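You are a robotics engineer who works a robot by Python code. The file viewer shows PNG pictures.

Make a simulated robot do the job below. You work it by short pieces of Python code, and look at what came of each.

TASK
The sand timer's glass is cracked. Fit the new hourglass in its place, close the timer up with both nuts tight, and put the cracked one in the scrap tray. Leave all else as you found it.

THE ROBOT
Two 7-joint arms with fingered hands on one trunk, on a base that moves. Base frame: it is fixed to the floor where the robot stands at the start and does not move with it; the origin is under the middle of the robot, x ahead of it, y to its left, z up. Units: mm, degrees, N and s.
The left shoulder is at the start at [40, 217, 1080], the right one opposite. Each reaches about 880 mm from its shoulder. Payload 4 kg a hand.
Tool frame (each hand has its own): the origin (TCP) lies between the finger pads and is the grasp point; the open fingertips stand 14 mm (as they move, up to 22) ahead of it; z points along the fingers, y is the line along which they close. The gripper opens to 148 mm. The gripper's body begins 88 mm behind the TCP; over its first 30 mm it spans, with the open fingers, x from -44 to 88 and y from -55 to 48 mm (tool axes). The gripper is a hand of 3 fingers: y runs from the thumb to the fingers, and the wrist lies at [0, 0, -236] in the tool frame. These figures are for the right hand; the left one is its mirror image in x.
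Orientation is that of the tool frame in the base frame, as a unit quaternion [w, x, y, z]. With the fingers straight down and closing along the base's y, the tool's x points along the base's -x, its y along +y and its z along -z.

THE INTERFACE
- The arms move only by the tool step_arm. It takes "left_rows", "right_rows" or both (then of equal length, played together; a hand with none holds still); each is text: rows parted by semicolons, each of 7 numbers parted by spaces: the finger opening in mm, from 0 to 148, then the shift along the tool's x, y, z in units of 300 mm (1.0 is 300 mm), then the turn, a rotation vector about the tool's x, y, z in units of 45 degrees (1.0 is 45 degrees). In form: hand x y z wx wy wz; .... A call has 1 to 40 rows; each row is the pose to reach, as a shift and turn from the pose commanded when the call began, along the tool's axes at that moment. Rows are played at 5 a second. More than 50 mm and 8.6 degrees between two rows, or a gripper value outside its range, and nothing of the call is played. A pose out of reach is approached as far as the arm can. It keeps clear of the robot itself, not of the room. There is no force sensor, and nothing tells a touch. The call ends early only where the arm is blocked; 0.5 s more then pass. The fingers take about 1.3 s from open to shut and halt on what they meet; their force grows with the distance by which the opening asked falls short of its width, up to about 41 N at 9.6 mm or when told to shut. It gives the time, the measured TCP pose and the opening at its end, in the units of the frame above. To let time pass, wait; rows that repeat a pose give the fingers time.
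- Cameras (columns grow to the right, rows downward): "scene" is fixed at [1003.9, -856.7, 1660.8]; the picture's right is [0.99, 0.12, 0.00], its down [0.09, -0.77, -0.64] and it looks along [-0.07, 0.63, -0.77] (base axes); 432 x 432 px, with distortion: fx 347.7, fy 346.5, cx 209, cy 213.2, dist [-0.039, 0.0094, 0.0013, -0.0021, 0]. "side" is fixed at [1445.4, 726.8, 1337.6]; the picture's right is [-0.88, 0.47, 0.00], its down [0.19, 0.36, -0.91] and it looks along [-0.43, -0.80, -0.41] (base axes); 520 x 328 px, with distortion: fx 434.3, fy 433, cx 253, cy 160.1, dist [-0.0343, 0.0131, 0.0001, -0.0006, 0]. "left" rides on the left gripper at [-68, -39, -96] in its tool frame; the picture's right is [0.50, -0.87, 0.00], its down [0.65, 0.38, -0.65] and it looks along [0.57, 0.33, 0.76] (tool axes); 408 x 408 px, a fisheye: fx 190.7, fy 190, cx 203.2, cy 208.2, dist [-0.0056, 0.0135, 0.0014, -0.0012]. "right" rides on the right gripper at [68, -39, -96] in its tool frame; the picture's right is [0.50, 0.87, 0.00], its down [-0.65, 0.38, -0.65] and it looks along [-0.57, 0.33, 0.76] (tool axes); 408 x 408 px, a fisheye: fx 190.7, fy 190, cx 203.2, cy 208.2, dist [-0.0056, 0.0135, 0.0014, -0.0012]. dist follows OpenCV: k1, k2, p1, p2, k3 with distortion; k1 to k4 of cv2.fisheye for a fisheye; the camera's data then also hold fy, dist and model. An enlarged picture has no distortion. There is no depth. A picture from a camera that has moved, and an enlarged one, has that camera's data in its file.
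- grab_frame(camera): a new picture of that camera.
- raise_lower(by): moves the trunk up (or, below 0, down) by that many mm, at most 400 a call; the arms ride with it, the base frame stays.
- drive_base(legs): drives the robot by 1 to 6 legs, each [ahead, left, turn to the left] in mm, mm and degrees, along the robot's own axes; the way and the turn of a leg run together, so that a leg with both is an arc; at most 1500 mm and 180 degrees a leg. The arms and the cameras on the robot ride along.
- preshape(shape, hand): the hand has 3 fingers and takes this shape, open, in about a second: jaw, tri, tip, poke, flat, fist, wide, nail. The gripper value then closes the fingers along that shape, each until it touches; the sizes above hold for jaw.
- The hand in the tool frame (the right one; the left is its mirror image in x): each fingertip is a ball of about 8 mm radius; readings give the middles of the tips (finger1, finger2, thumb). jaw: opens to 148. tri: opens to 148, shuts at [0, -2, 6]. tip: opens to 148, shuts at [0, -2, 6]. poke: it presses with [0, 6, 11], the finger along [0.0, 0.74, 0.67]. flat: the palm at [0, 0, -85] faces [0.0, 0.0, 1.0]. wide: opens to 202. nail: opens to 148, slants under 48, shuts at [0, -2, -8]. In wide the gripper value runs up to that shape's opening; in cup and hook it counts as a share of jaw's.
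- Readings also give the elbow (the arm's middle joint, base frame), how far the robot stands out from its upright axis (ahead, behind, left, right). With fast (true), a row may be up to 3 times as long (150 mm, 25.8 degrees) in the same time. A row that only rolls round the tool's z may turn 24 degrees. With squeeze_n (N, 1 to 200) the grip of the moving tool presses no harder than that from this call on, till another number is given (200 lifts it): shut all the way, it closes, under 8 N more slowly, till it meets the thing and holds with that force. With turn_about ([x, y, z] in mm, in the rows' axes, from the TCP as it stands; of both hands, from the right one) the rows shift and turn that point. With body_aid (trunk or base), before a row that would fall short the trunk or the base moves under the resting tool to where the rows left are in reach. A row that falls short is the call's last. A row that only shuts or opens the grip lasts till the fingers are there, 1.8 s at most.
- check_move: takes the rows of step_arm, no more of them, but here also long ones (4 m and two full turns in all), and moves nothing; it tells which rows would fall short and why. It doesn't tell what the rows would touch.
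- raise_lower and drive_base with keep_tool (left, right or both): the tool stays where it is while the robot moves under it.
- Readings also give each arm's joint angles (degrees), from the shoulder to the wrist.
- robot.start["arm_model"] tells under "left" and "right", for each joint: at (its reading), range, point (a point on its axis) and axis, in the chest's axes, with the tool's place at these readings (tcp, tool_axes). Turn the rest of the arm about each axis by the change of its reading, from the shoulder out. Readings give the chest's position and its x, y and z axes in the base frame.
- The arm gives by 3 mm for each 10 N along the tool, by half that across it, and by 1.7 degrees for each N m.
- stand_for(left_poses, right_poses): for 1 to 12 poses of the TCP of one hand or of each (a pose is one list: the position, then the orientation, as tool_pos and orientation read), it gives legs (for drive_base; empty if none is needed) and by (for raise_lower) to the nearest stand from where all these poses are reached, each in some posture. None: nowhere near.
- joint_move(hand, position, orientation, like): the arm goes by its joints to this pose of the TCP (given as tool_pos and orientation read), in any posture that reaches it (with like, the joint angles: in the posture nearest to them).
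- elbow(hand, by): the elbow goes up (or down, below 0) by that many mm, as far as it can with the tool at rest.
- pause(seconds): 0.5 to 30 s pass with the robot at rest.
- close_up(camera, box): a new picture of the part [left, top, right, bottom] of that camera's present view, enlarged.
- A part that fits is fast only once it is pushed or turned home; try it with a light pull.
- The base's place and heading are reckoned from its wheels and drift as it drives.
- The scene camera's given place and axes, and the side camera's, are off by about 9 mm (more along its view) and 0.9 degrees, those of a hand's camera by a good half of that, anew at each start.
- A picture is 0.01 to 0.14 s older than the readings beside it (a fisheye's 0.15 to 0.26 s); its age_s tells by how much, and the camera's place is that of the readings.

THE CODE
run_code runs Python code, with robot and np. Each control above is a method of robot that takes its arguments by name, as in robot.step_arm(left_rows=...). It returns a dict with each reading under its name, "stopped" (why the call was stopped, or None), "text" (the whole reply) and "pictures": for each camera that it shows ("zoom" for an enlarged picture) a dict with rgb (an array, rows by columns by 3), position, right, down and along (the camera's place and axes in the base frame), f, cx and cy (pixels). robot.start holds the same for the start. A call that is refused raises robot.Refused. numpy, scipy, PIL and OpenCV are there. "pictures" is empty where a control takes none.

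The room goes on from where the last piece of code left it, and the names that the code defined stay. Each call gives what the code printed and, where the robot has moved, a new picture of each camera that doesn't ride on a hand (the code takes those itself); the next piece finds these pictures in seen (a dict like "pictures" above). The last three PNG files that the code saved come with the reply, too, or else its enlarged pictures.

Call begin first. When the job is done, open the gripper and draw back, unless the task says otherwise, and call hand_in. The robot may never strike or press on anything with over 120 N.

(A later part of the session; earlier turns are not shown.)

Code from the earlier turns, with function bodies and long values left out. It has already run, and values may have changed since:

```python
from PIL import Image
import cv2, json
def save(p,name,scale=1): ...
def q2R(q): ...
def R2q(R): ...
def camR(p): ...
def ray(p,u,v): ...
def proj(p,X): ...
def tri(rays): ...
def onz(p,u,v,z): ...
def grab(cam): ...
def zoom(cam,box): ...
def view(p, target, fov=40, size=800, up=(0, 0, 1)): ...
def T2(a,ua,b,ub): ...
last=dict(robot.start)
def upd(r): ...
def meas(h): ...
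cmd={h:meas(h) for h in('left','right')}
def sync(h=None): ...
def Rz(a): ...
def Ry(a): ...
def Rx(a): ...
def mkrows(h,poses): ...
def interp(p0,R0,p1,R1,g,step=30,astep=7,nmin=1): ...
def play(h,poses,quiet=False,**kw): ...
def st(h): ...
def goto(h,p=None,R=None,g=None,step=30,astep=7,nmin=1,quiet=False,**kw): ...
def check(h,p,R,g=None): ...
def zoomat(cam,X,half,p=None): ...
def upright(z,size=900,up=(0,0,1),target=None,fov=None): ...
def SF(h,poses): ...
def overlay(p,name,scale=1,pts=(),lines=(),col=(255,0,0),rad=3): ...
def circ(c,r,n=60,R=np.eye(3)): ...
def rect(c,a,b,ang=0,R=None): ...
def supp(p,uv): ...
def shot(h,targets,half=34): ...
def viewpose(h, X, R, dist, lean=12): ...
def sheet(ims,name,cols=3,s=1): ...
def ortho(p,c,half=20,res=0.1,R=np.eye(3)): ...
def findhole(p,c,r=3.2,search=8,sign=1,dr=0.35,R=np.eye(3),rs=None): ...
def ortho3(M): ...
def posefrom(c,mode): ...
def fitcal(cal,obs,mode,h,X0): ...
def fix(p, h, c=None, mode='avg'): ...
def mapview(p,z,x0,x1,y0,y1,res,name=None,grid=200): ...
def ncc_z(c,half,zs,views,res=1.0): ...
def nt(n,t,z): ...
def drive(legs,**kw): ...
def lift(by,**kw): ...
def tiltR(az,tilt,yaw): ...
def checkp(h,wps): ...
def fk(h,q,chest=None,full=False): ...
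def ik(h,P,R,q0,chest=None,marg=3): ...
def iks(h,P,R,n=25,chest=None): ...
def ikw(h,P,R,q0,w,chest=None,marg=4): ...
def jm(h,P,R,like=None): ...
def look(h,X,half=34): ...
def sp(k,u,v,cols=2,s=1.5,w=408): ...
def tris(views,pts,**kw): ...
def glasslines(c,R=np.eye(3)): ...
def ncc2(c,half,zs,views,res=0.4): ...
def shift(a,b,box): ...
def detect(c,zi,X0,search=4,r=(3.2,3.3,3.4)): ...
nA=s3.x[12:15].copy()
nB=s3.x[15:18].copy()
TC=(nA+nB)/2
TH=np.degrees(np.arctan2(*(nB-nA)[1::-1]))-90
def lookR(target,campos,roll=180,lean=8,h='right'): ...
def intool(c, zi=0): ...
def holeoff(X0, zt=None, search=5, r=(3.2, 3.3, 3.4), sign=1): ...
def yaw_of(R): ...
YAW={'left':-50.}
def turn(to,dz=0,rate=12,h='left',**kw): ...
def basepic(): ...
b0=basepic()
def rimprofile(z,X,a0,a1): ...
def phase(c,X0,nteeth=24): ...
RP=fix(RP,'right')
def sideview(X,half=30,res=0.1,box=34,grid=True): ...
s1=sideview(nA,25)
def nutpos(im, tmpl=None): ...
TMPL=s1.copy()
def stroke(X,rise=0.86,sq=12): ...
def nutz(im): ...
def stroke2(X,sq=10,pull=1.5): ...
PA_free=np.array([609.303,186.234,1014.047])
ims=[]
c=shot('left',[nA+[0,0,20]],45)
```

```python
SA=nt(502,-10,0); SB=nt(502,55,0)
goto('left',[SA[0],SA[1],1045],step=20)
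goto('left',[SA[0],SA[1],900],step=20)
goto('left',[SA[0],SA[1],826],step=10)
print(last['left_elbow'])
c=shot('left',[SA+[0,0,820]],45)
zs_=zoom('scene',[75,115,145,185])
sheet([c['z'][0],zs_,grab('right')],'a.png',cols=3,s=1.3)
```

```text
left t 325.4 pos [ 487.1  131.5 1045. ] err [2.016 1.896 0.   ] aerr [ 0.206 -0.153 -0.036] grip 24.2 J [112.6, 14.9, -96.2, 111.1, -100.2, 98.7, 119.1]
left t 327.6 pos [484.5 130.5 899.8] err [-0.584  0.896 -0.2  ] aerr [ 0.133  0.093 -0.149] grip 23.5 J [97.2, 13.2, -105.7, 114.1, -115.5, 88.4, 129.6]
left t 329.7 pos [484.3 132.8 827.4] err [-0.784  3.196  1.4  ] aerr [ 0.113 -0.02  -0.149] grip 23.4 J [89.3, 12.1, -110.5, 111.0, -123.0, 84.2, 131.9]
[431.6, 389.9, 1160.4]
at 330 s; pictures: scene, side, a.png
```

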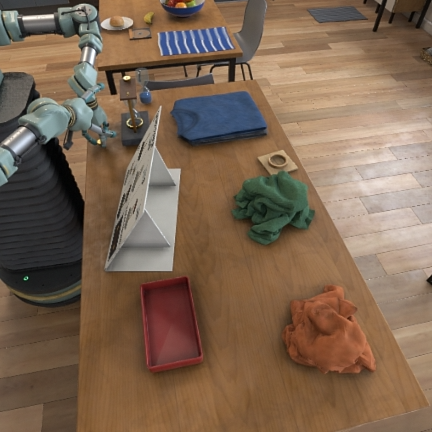

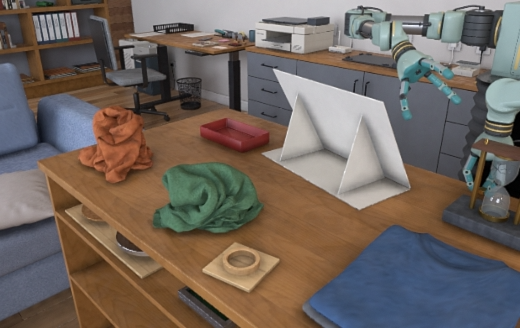

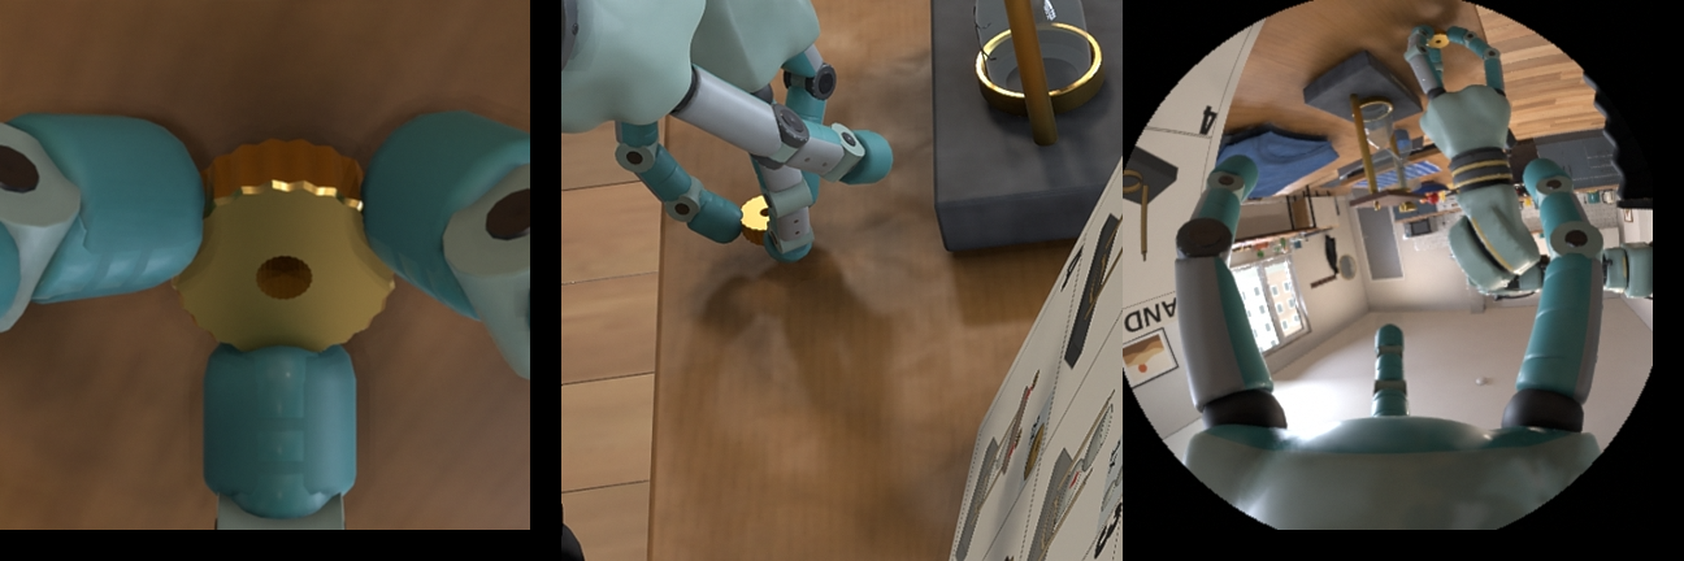

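```python
def track(X,zlist,half=20,box=None):
    u,v=proj(RP,X)[0]; bx=[u-half,max(0,v-half),u+half,max(0,v-half)+2*half]
    upd(robot.pause(seconds=0.5)); prev=zoom('right',bx); out=[prev]; P=cmd['left'][0].copy()
    px=np.linalg.norm(np.diff(proj(dict(prev,**{k:RP[k] for k in('position','right','down','along')}),[X,np.array(X)+[0,0,1]]),axis=0))
    uu,vv=proj(dict(prev,**{k:RP[k] for k in('position','right','down','along')}),X)[0]; uu=int(uu);vv=int(vv)
    for zt in zlist:
        goto('left',[P[0],P[1],zt],step=2,quiet=True); upd(robot.pause(seconds=0.5)); cur=zoom('right',bx)
        s_=shift(prev,cur,[max(0,uu-50),max(0,vv-50),min(408,uu+50),min(408,vv+50)])
        print(zt,'read',last['left_tool_pos'][2],'shift mm',None if s_ is None else s_[:2]/px); prev=cur; out.append(cur)
    return out
o=track(SA+[0,0,812],[822,820,818.5,817])
sheet(o,'a.png',cols=5,s=0.85)
```

```text
822 read 821.5 shift mm [-1.318 -5.563]
820 read 820.0 shift mm [-0.263 -1.093]
818.5 read 818.4 shift mm [-0.392 -1.936]
817 read 819.1 shift mm [-0.223 -1.227]
at 335 s; pictures: scene, side, a.png
```

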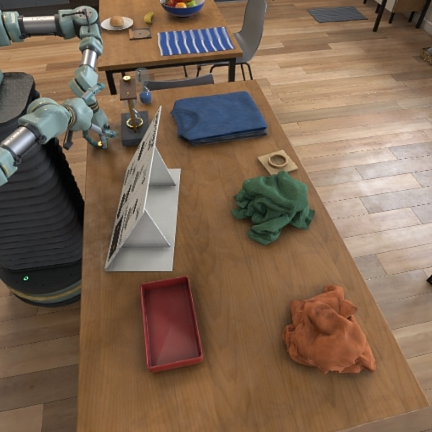

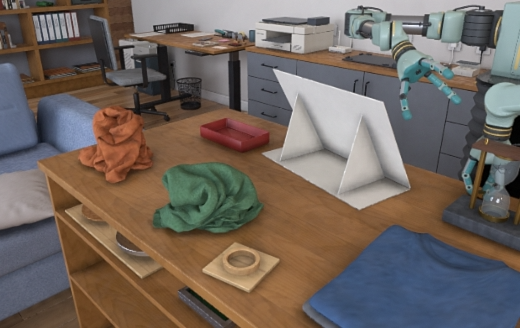

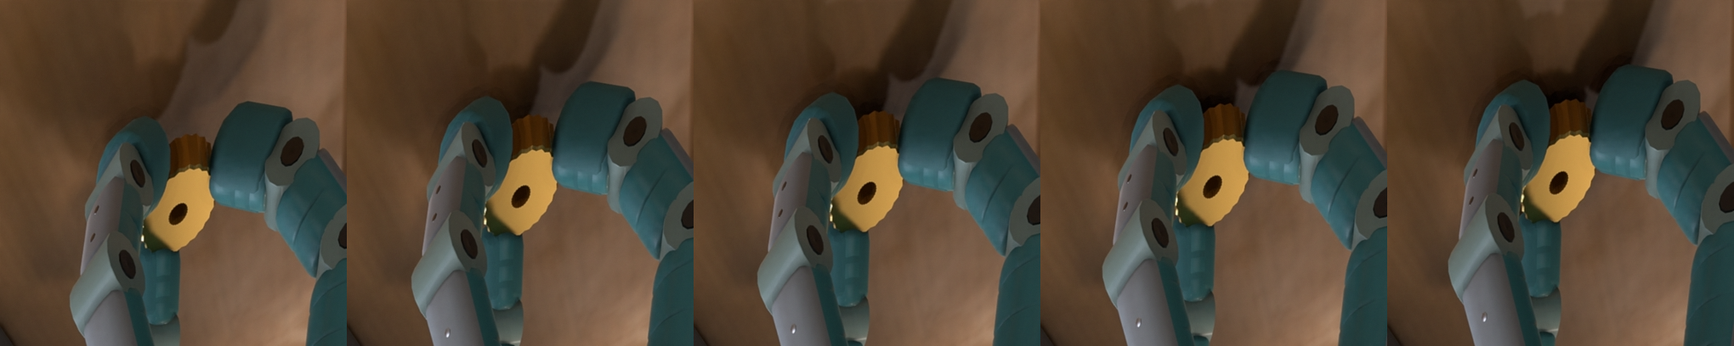

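```python
o=track(SA+[0,0,812],[815.7,814.5])
sheet(o,'a.png',cols=3,s=1.2)
```

```text
815.7 read 816.3 shift mm [-0.108 -0.031]
814.5 read 816.0 shift mm [-0.064 -0.015]
at 337 s; pictures: scene, side, a.png
```

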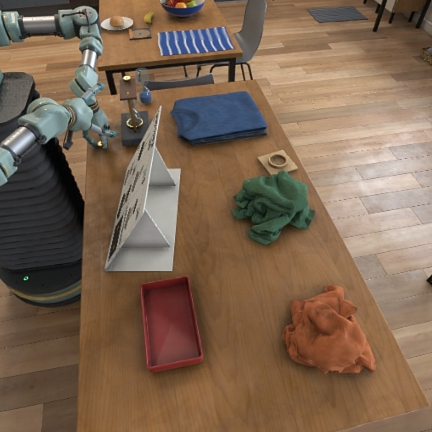

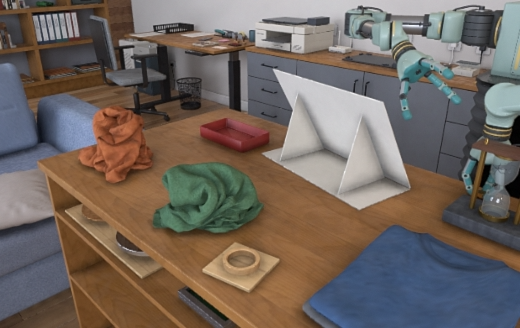

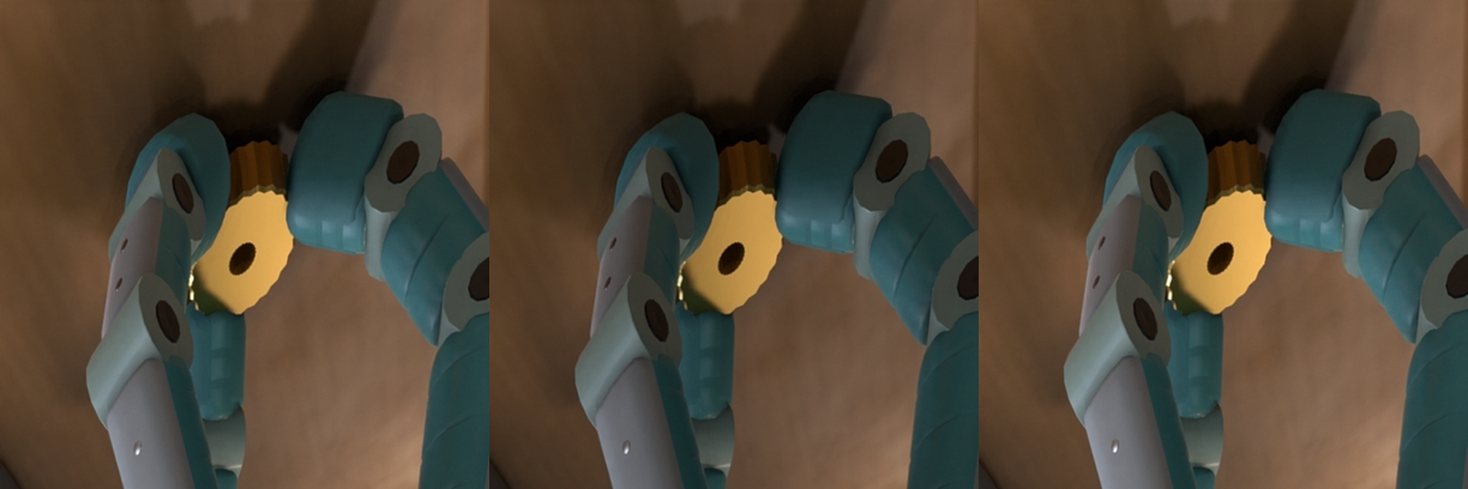

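```python
ZT=800.5
goto('left',[SA[0],SA[1],816.8],quiet=True)
P,R_=cmd['left']; play('left',[(P,R_,g) for g in (24,28,34,44,44)],quiet=True)
off,sc,im,c=holeoff(SA+[0,0,ZT+14],search=6); print('nut A vs axis',off,sc); picA=c['z'][0]
goto('left',[SA[0],SA[1],860],step=10,quiet=True)
goto('left',[SA[0],SA[1],1050],step=25,quiet=True)
goto('left',[584.8,278.2,1050],step=25,quiet=True); turn(-80,rate=22,quiet=True)
goto('left',[584.8,278.2,1022],step=10,quiet=True)
off,sc,im,c=holeoff(nB); print(off,sc)
goto('left',[584.8+off[0]/2,278.2+off[1]/2,1009.8],step=4)
off,sc,im,c=holeoff(nB); print(off,sc)
sB=sideview(nB,25)
sheet([picA,c['z'][0],sB],'a.png',cols=3)
```

```text
nut A vs axis [-1.247  1.112  0.   ] 0.5430156648491569
[-0.413  1.251  0.   ] 0.43813488526833466
left t 351.6 pos [ 584.   281.  1011.5] err [-0.593  2.174  1.7  ] aerr [ 0.176 -0.147  0.301] grip 44.8 J [113.8, 25.1, -113.4, 92.5, -96.3, 91.9, -150.8]
[0.654 0.272 0.   ] 0.46222822301180777
at 352 s; pictures: scene, side, a.png
```

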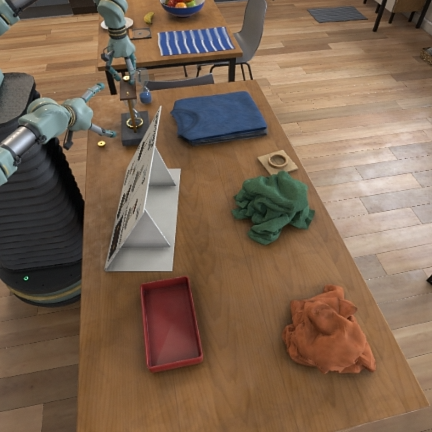

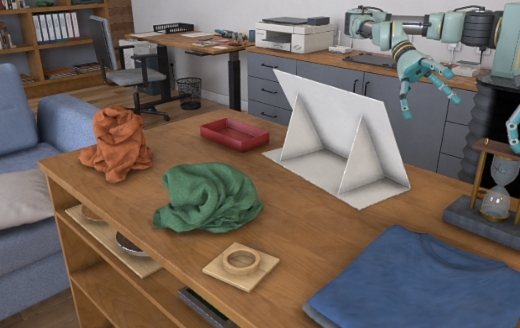

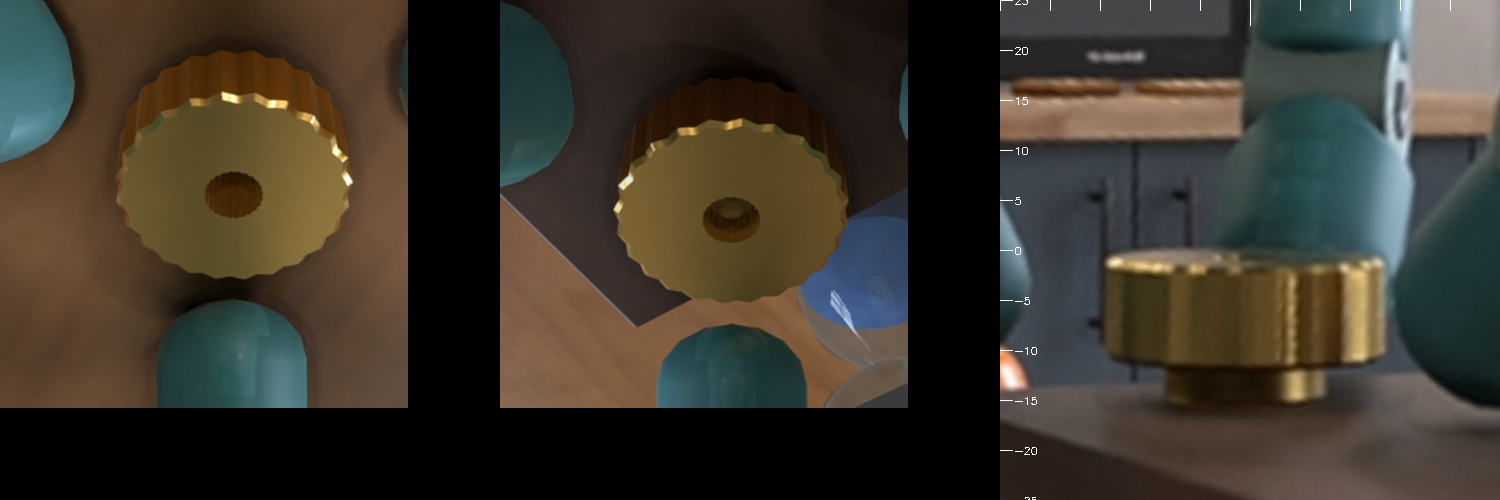

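```python
TMPLA=TMPL; TMPL=sB.copy(); seatB=sB.copy()
goto('left',cmd['left'][0]+[0.3,0,0],quiet=True)
c=shot('left',[nB]); print('free',phase(c,nB))
goto('left',g=0,squeeze_n=15,quiet=True); c=shot('left',[nB]); print('gripped',phase(c,nB),last['left_grip_width'])
for y in range(-74,-20,6):
    turn(y,rate=3,quiet=True); c=shot('left',[nB]); print(y,np.round(phase(c,nB),2),last['left_grip_width'])
print('base shift',shift(b0,basepic(),[20,60,300,280]))
```

```text
free (np.float64(5.282164130064387), np.float64(0.16267543425363892), np.float64(-79.66578284608677))
gripped (np.float64(5.454772275400754), np.float64(0.1682072094088402), np.float64(-79.65689986007644)) 24.7
-74 [  5.93   0.17 -73.93] 24.6
-68 [ 13.73   0.16 -68.16] 24.6
-62 [  5.24   0.16 -62.27] 24.4
-56 [ 10.31   0.18 -55.91] 24.5
-50 [  1.25   0.16 -50.19] 24.5
-44 [  8.81   0.28 -44.19] 24.4
-38 [ 14.37   0.16 -38.03] 24.6
-32 [  5.78   0.18 -32.15] 24.6
-26 [ 11.34   0.18 -25.79] 24.5
base shift [0.393 0.382 0.98 ]
at 368 s; pictures: scene, side, 584_zoom.png, 588_zoom.png, 589_zoom.png
```

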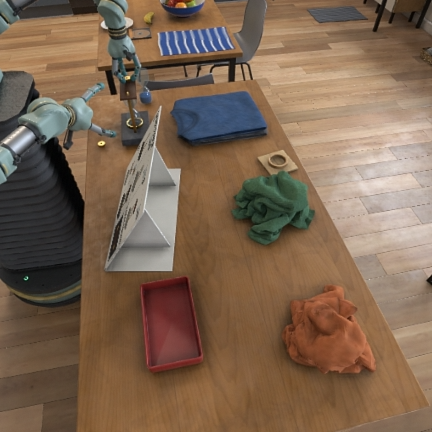

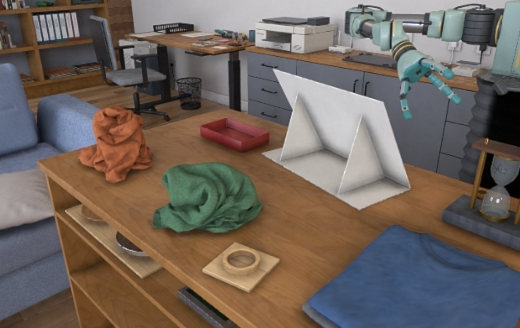

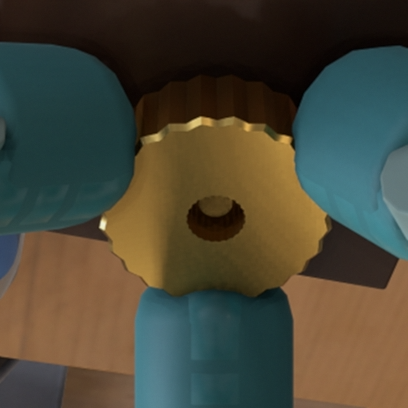

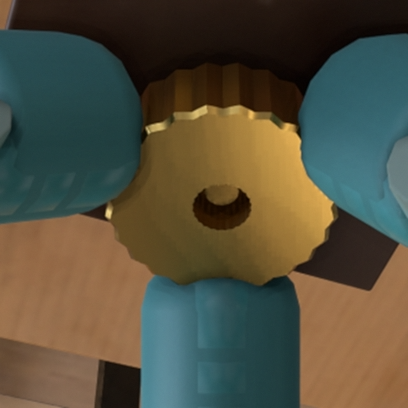

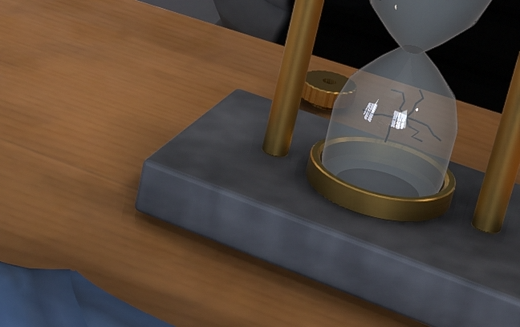

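```python
ims=[]
turn(230,dz=0.86,rate=15,quiet=True); goto('left',g=42,quiet=True); turn(-80,rate=23,quiet=True); upd(robot.pause(seconds=0.5))
im=sideview(nB,25); print(nutpos(im)); ims.append(im)
for i in range(3):
    ims.append(stroke(nB))
    if nutpos(ims[-1])[1]>3.6: break
free,im=stroke2(nB); ims+=im
sheet(ims,'a.png',cols=3); print('base shift',shift(b0,basepic(),[20,120,250,280]))
```

```text
(0.6, 0.8, 0.96)
w 25.7 24.8 pos [584.9, 280.2, 1011.2] cmd [ 584.893  278.826 1011.52 ] nut (0.1, 1.7, 0.99) t 388.8
w 20.9 21.7 pos [584.4, 280.7, 1013.0] cmd [ 584.893  278.826 1012.38 ] nut (0.3, 2.6, 0.96) t 400.1
w 21.5 22.0 pos [585.5, 281.0, 1014.1] cmd [ 584.893  278.826 1013.24 ] nut (0.1, 3.4, 0.99) t 411.5
before pull (4.5, 0.99) after (5.9, 0.98) w 22.7 cmd [ 584.893  278.826 1013.907]
free?
base shift [1.993 0.808 0.973]
at 418 s; pictures: scene, side, a.png
```

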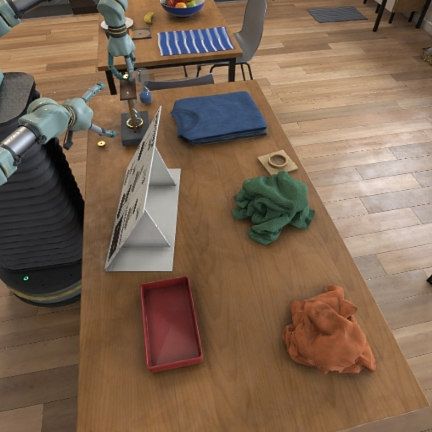

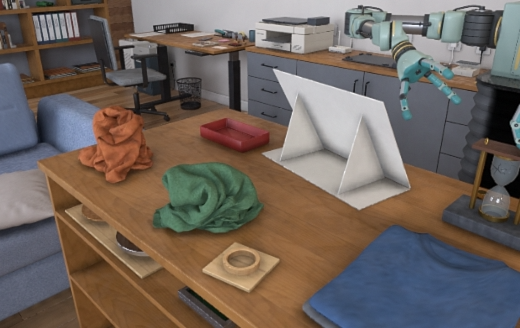

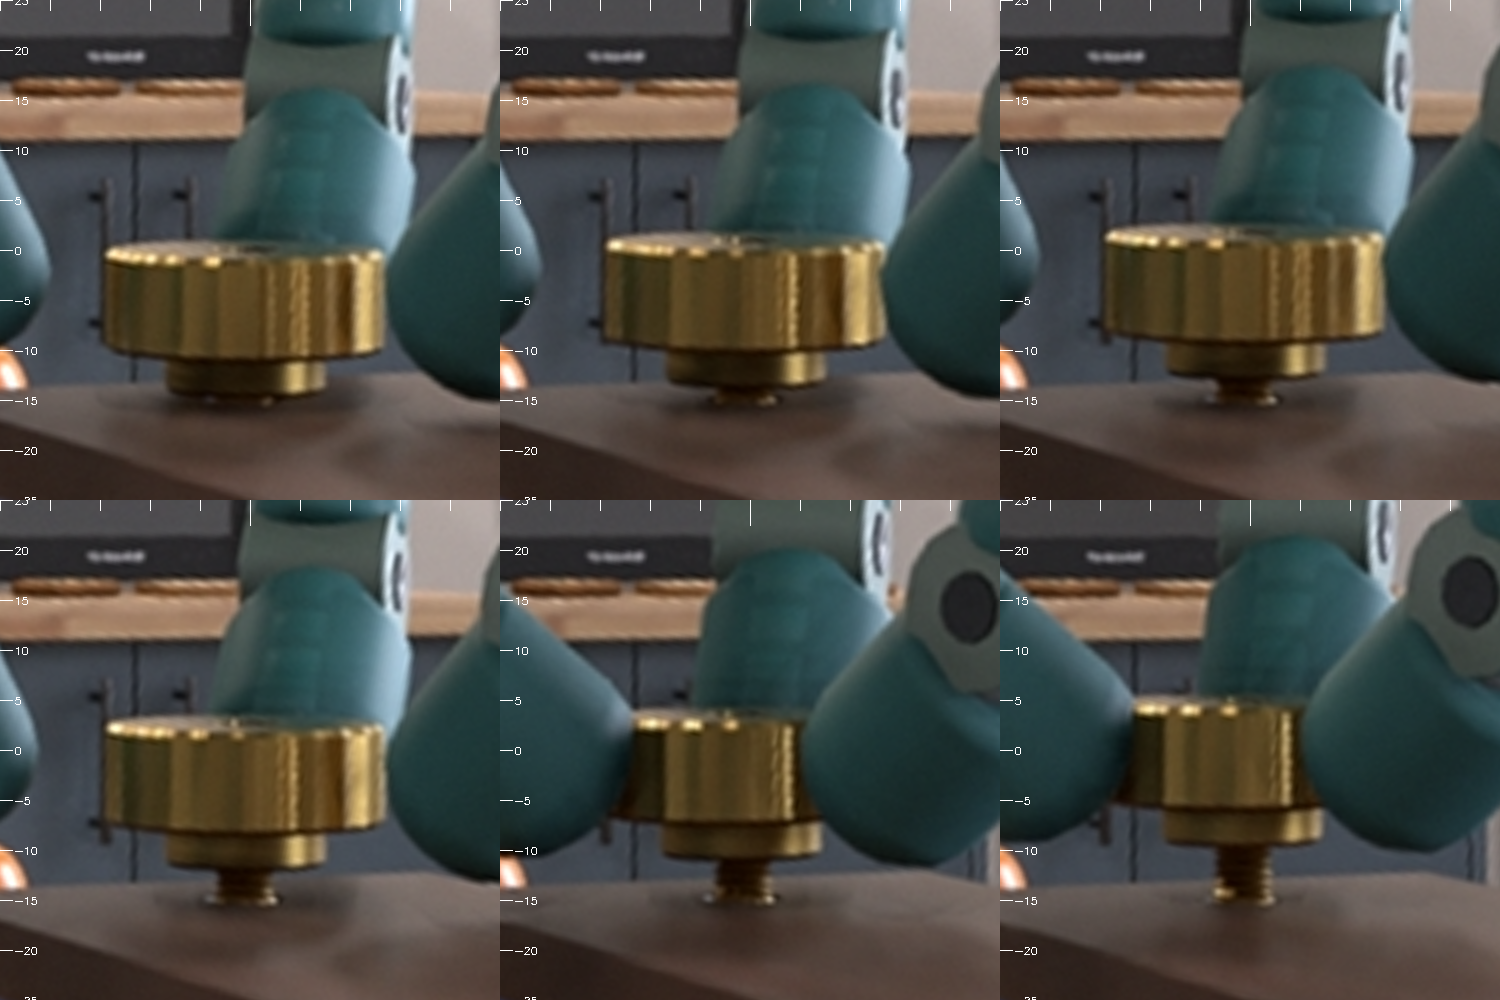

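```python
PB_free=np.array([584.893,278.826,1013.907]); ims=[]
for dz in (5,9):
    goto('left',PB_free+[0,0,dz],step=2,quiet=True); upd(robot.pause(seconds=0.5)); ims.append(sideview(nB,25))
goto('left',PB_free+[0,0,30],step=5,quiet=True)
refB=shot('left',[nB+[0,0,20]],45); ims.append(sideview(nB,25))
goto('left',[SB[0],SB[1],1045],step=20,quiet=True)
goto('left',[SB[0],SB[1],900],step=20,quiet=True)
goto('left',[SB[0],SB[1],822],step=10)
o=track(SB+[0,0,810],[819,817.5,816.3])
sheet(ims+[refB['z'][0]],'a.png',cols=4,s=0.85); sheet(o,'b.png',cols=4); b1=basepic(); sheet([b0,b1],'c.png',cols=2); print(shift(b0,b1,[120,130,200,240]),shift(b0,b1,[300,130,500,240]))
```

```text
left t 429.9 pos [467.  193.3 821.5] err [-0.059  1.245 -0.5  ] aerr [ 0.02   0.113 -0.149] grip 23.5 J [88.4, 22.8, -110.6, 118.0, -126.8, 85.6, 128.2]
819 read 818.3 shift mm [-0.78  -2.737]
817.5 read 818.1 shift mm [-0.071  0.077]
816.3 read 817.0 shift mm [-0.718 -1.889]
[0.832 0.602 0.964] [-0.205 -0.283  0.931]
at 434 s; pictures: scene, side, a.png, b.png, c.png
```

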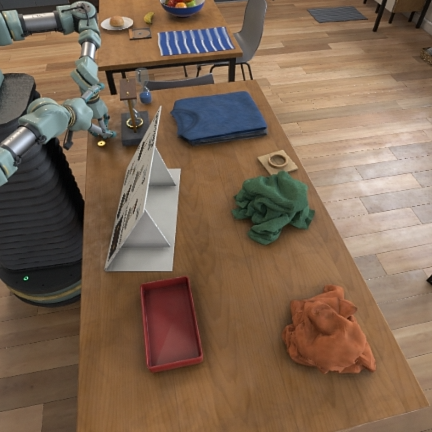

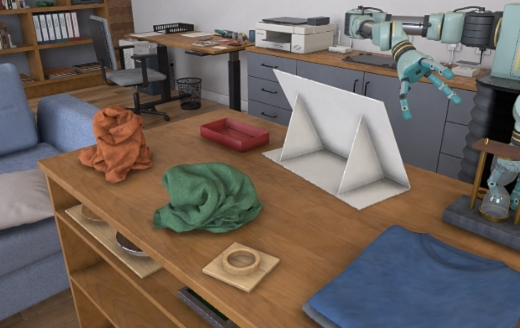

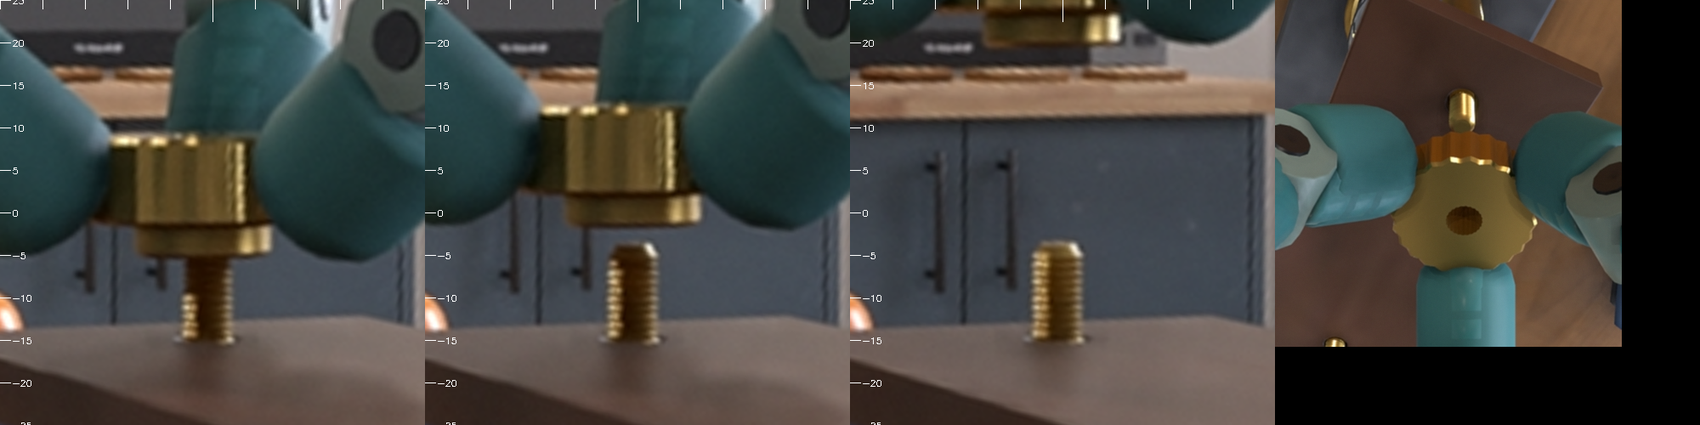

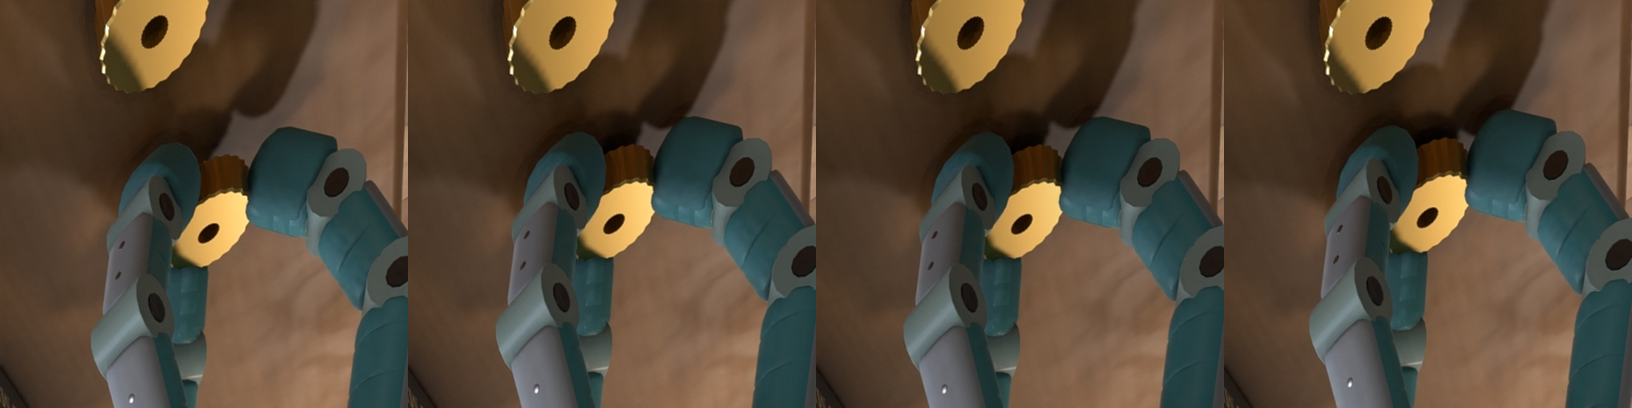

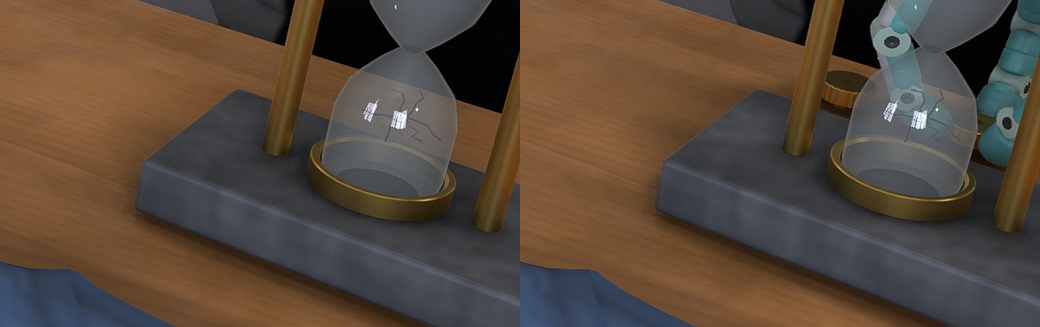

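```python
o=track(SB+[0,0,810],[815.2,814.3])
```

```text
815.2 read 816.3 shift mm [ 0.22 -0.13]
814.3 read 816.3 shift mm [ 0.476 -0.151]
at 436 s; pictures: scene, side, 651_zoom.png, 654_zoom.png, 657_zoom.png
```

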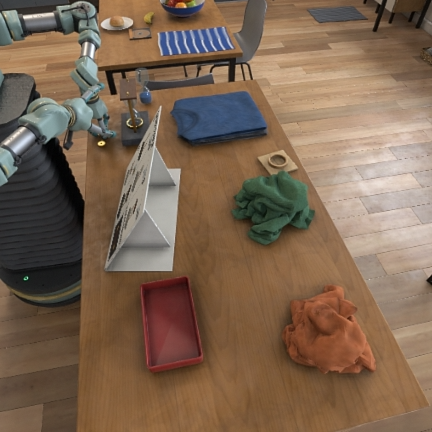

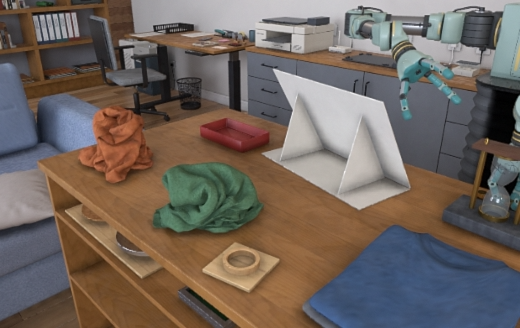

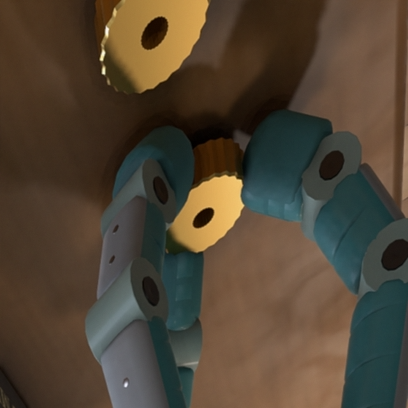

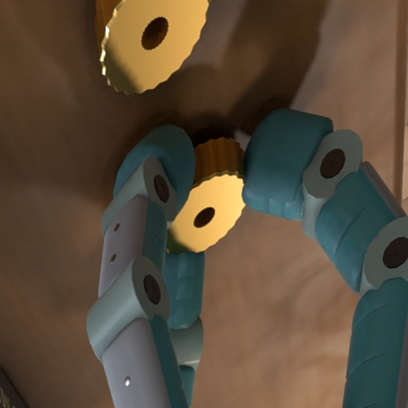

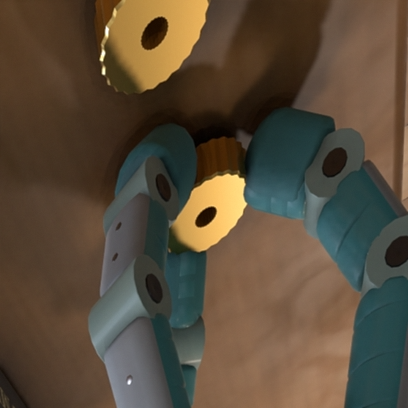

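```python
goto('left',[SB[0],SB[1],816.3],quiet=True)
P,R_=cmd['left']; play('left',[(P,R_,g) for g in (24,28,34,44,44)],quiet=True)
off,sc,im,c=holeoff(SB+[0,0,ZT+14],search=6); print('nut B vs axis',off,sc)
goto('left',[SB[0],SB[1],860],step=10,quiet=True)
goto('left',[SB[0],SB[1],1050],step=25,g=120,quiet=True)
tdir=(nB-nA)/np.linalg.norm(nB-nA); ndir=np.array([tdir[1],-tdir[0],0])
turn(TH+90,rate=20,quiet=True); print(cmd['left'][1][:,1], ndir)
goto('left',TC-ndir*11.7+[0,0,35],step=20)
c=shot('left',[nA,nB]); f=fix(c['full'],'left',c)
overlay(f,'a.png',2.2,lines=[rect([TC[0],TC[1],993],28,65,TH)])
Image.fromarray(sideview(np.array([TC[0],TC[1],985]),60,0.12,box=45)).save('b.png')
save(zoom('side',[465,125,520,180]),'c.png',2)
```

```text
nut B vs axis [-1.356  0.5    0.   ] 0.4981834457052951
[-0.968 -0.251  0.   ] [0.968 0.251 0.   ]
left t 445.3 pos [ 585.6  231.1 1041.2] err [-0.333  0.518 -0.8  ] aerr [-0.02   0.161  0.021] grip 119.2 J [112.8, 20.4, -104.9, 90.2, -99.9, 100.8, 35.2]
at 446 s; pictures: scene, side, a.png, b.png, c.png
```

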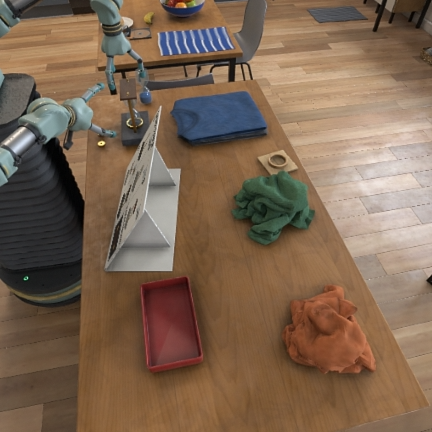

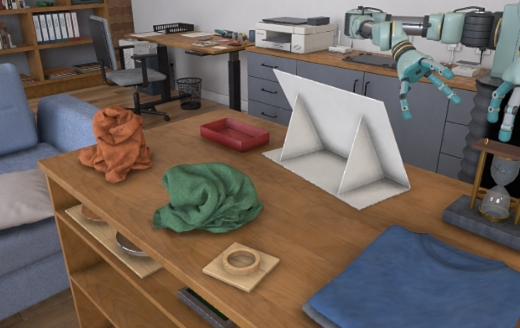

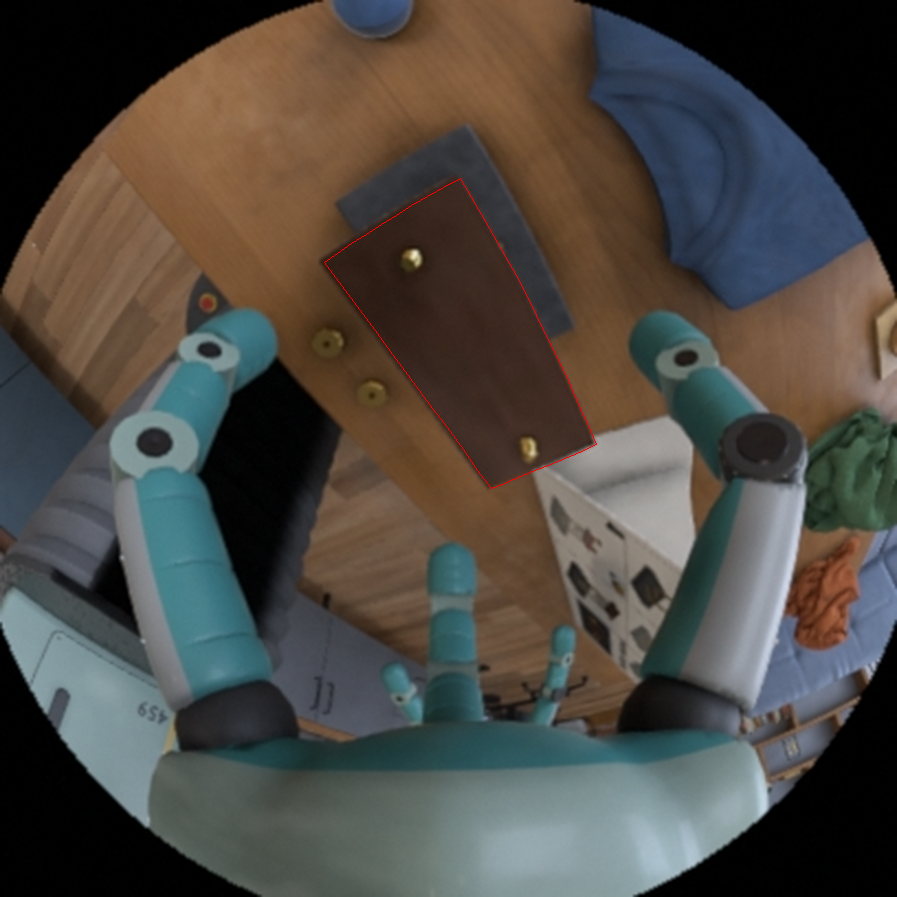

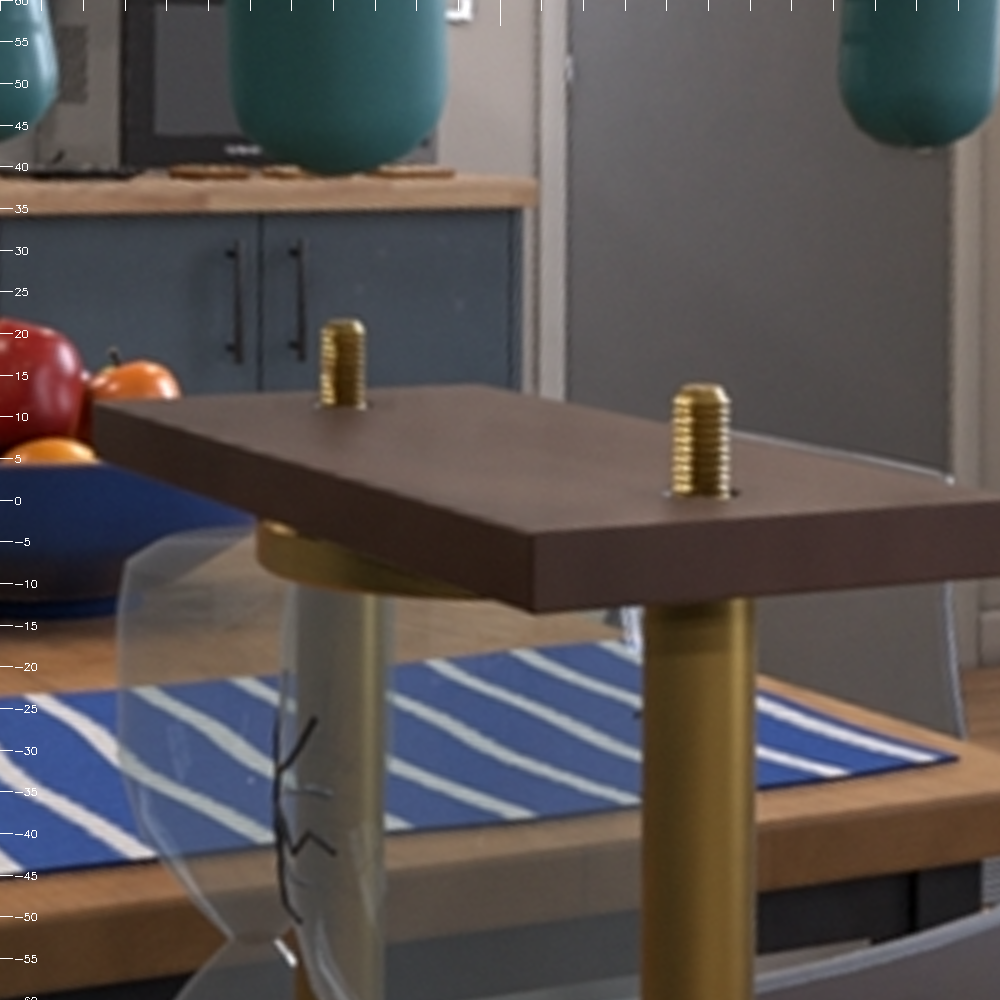

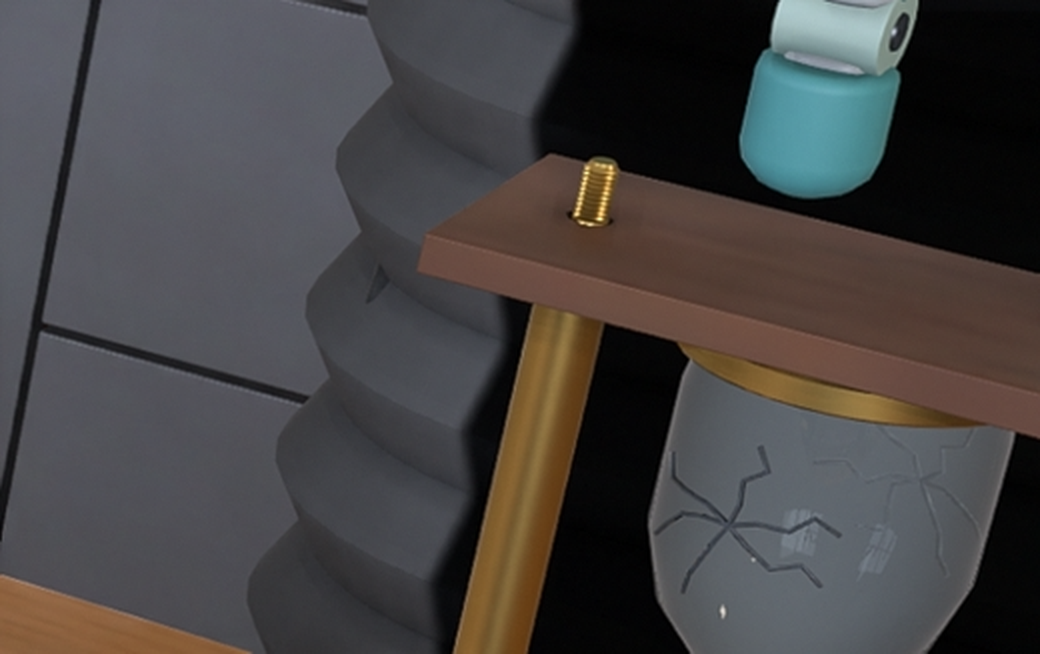

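```python
PP=TC-ndir*11.7; PP[2]=995.3; PP[1]-=1.2
goto('left',PP,g=112,step=6)
i0=sideview(np.array([TC[0],TC[1],985]),60,0.2,box=45)
goto('left',g=90,nmin=2,quiet=True)
goto('left',g=0,squeeze_n=10); upd(robot.pause(seconds=0.5)); print(last['left_fingertips'])
i1=sideview(np.array([TC[0],TC[1],985]),60,0.2,box=45)
sheet([i0,i1],'b.png',cols=2,s=1.3)
cP0=shot('left',[[nA[0],nA[1],993],[nB[0],nB[1],993]]); f=fix(cP0['full'],'left',cP0)
overlay(f,'a.png',2.2,lines=[rect([TC[0],TC[1],993],28,65,TH)])
save(zoom('side',[465,125,520,180]),'c.png',2)
```

```text
left t 447.8 pos [585.2 231.4 996.6] err [-0.733  2.018  1.3  ] aerr [0.161 0.02  0.021] grip 109.6 J [108.2, 20.9, -105.7, 92.7, -102.8, 96.5, 39.3]
left t 450.8 pos [584.8 231.4 996.6] err [-1.133  2.018  1.3  ] aerr [0.161 0.02  0.182] grip 78.3 J [108.2, 20.9, -105.7, 92.7, -102.7, 96.5, 39.4]
[[-35.2, 21.9, 7.2], [40.8, 23.4, 6.1], [0.3, -50.1, 5.3]]
at 452 s; pictures: scene, side, b.png, a.png, c.png
```

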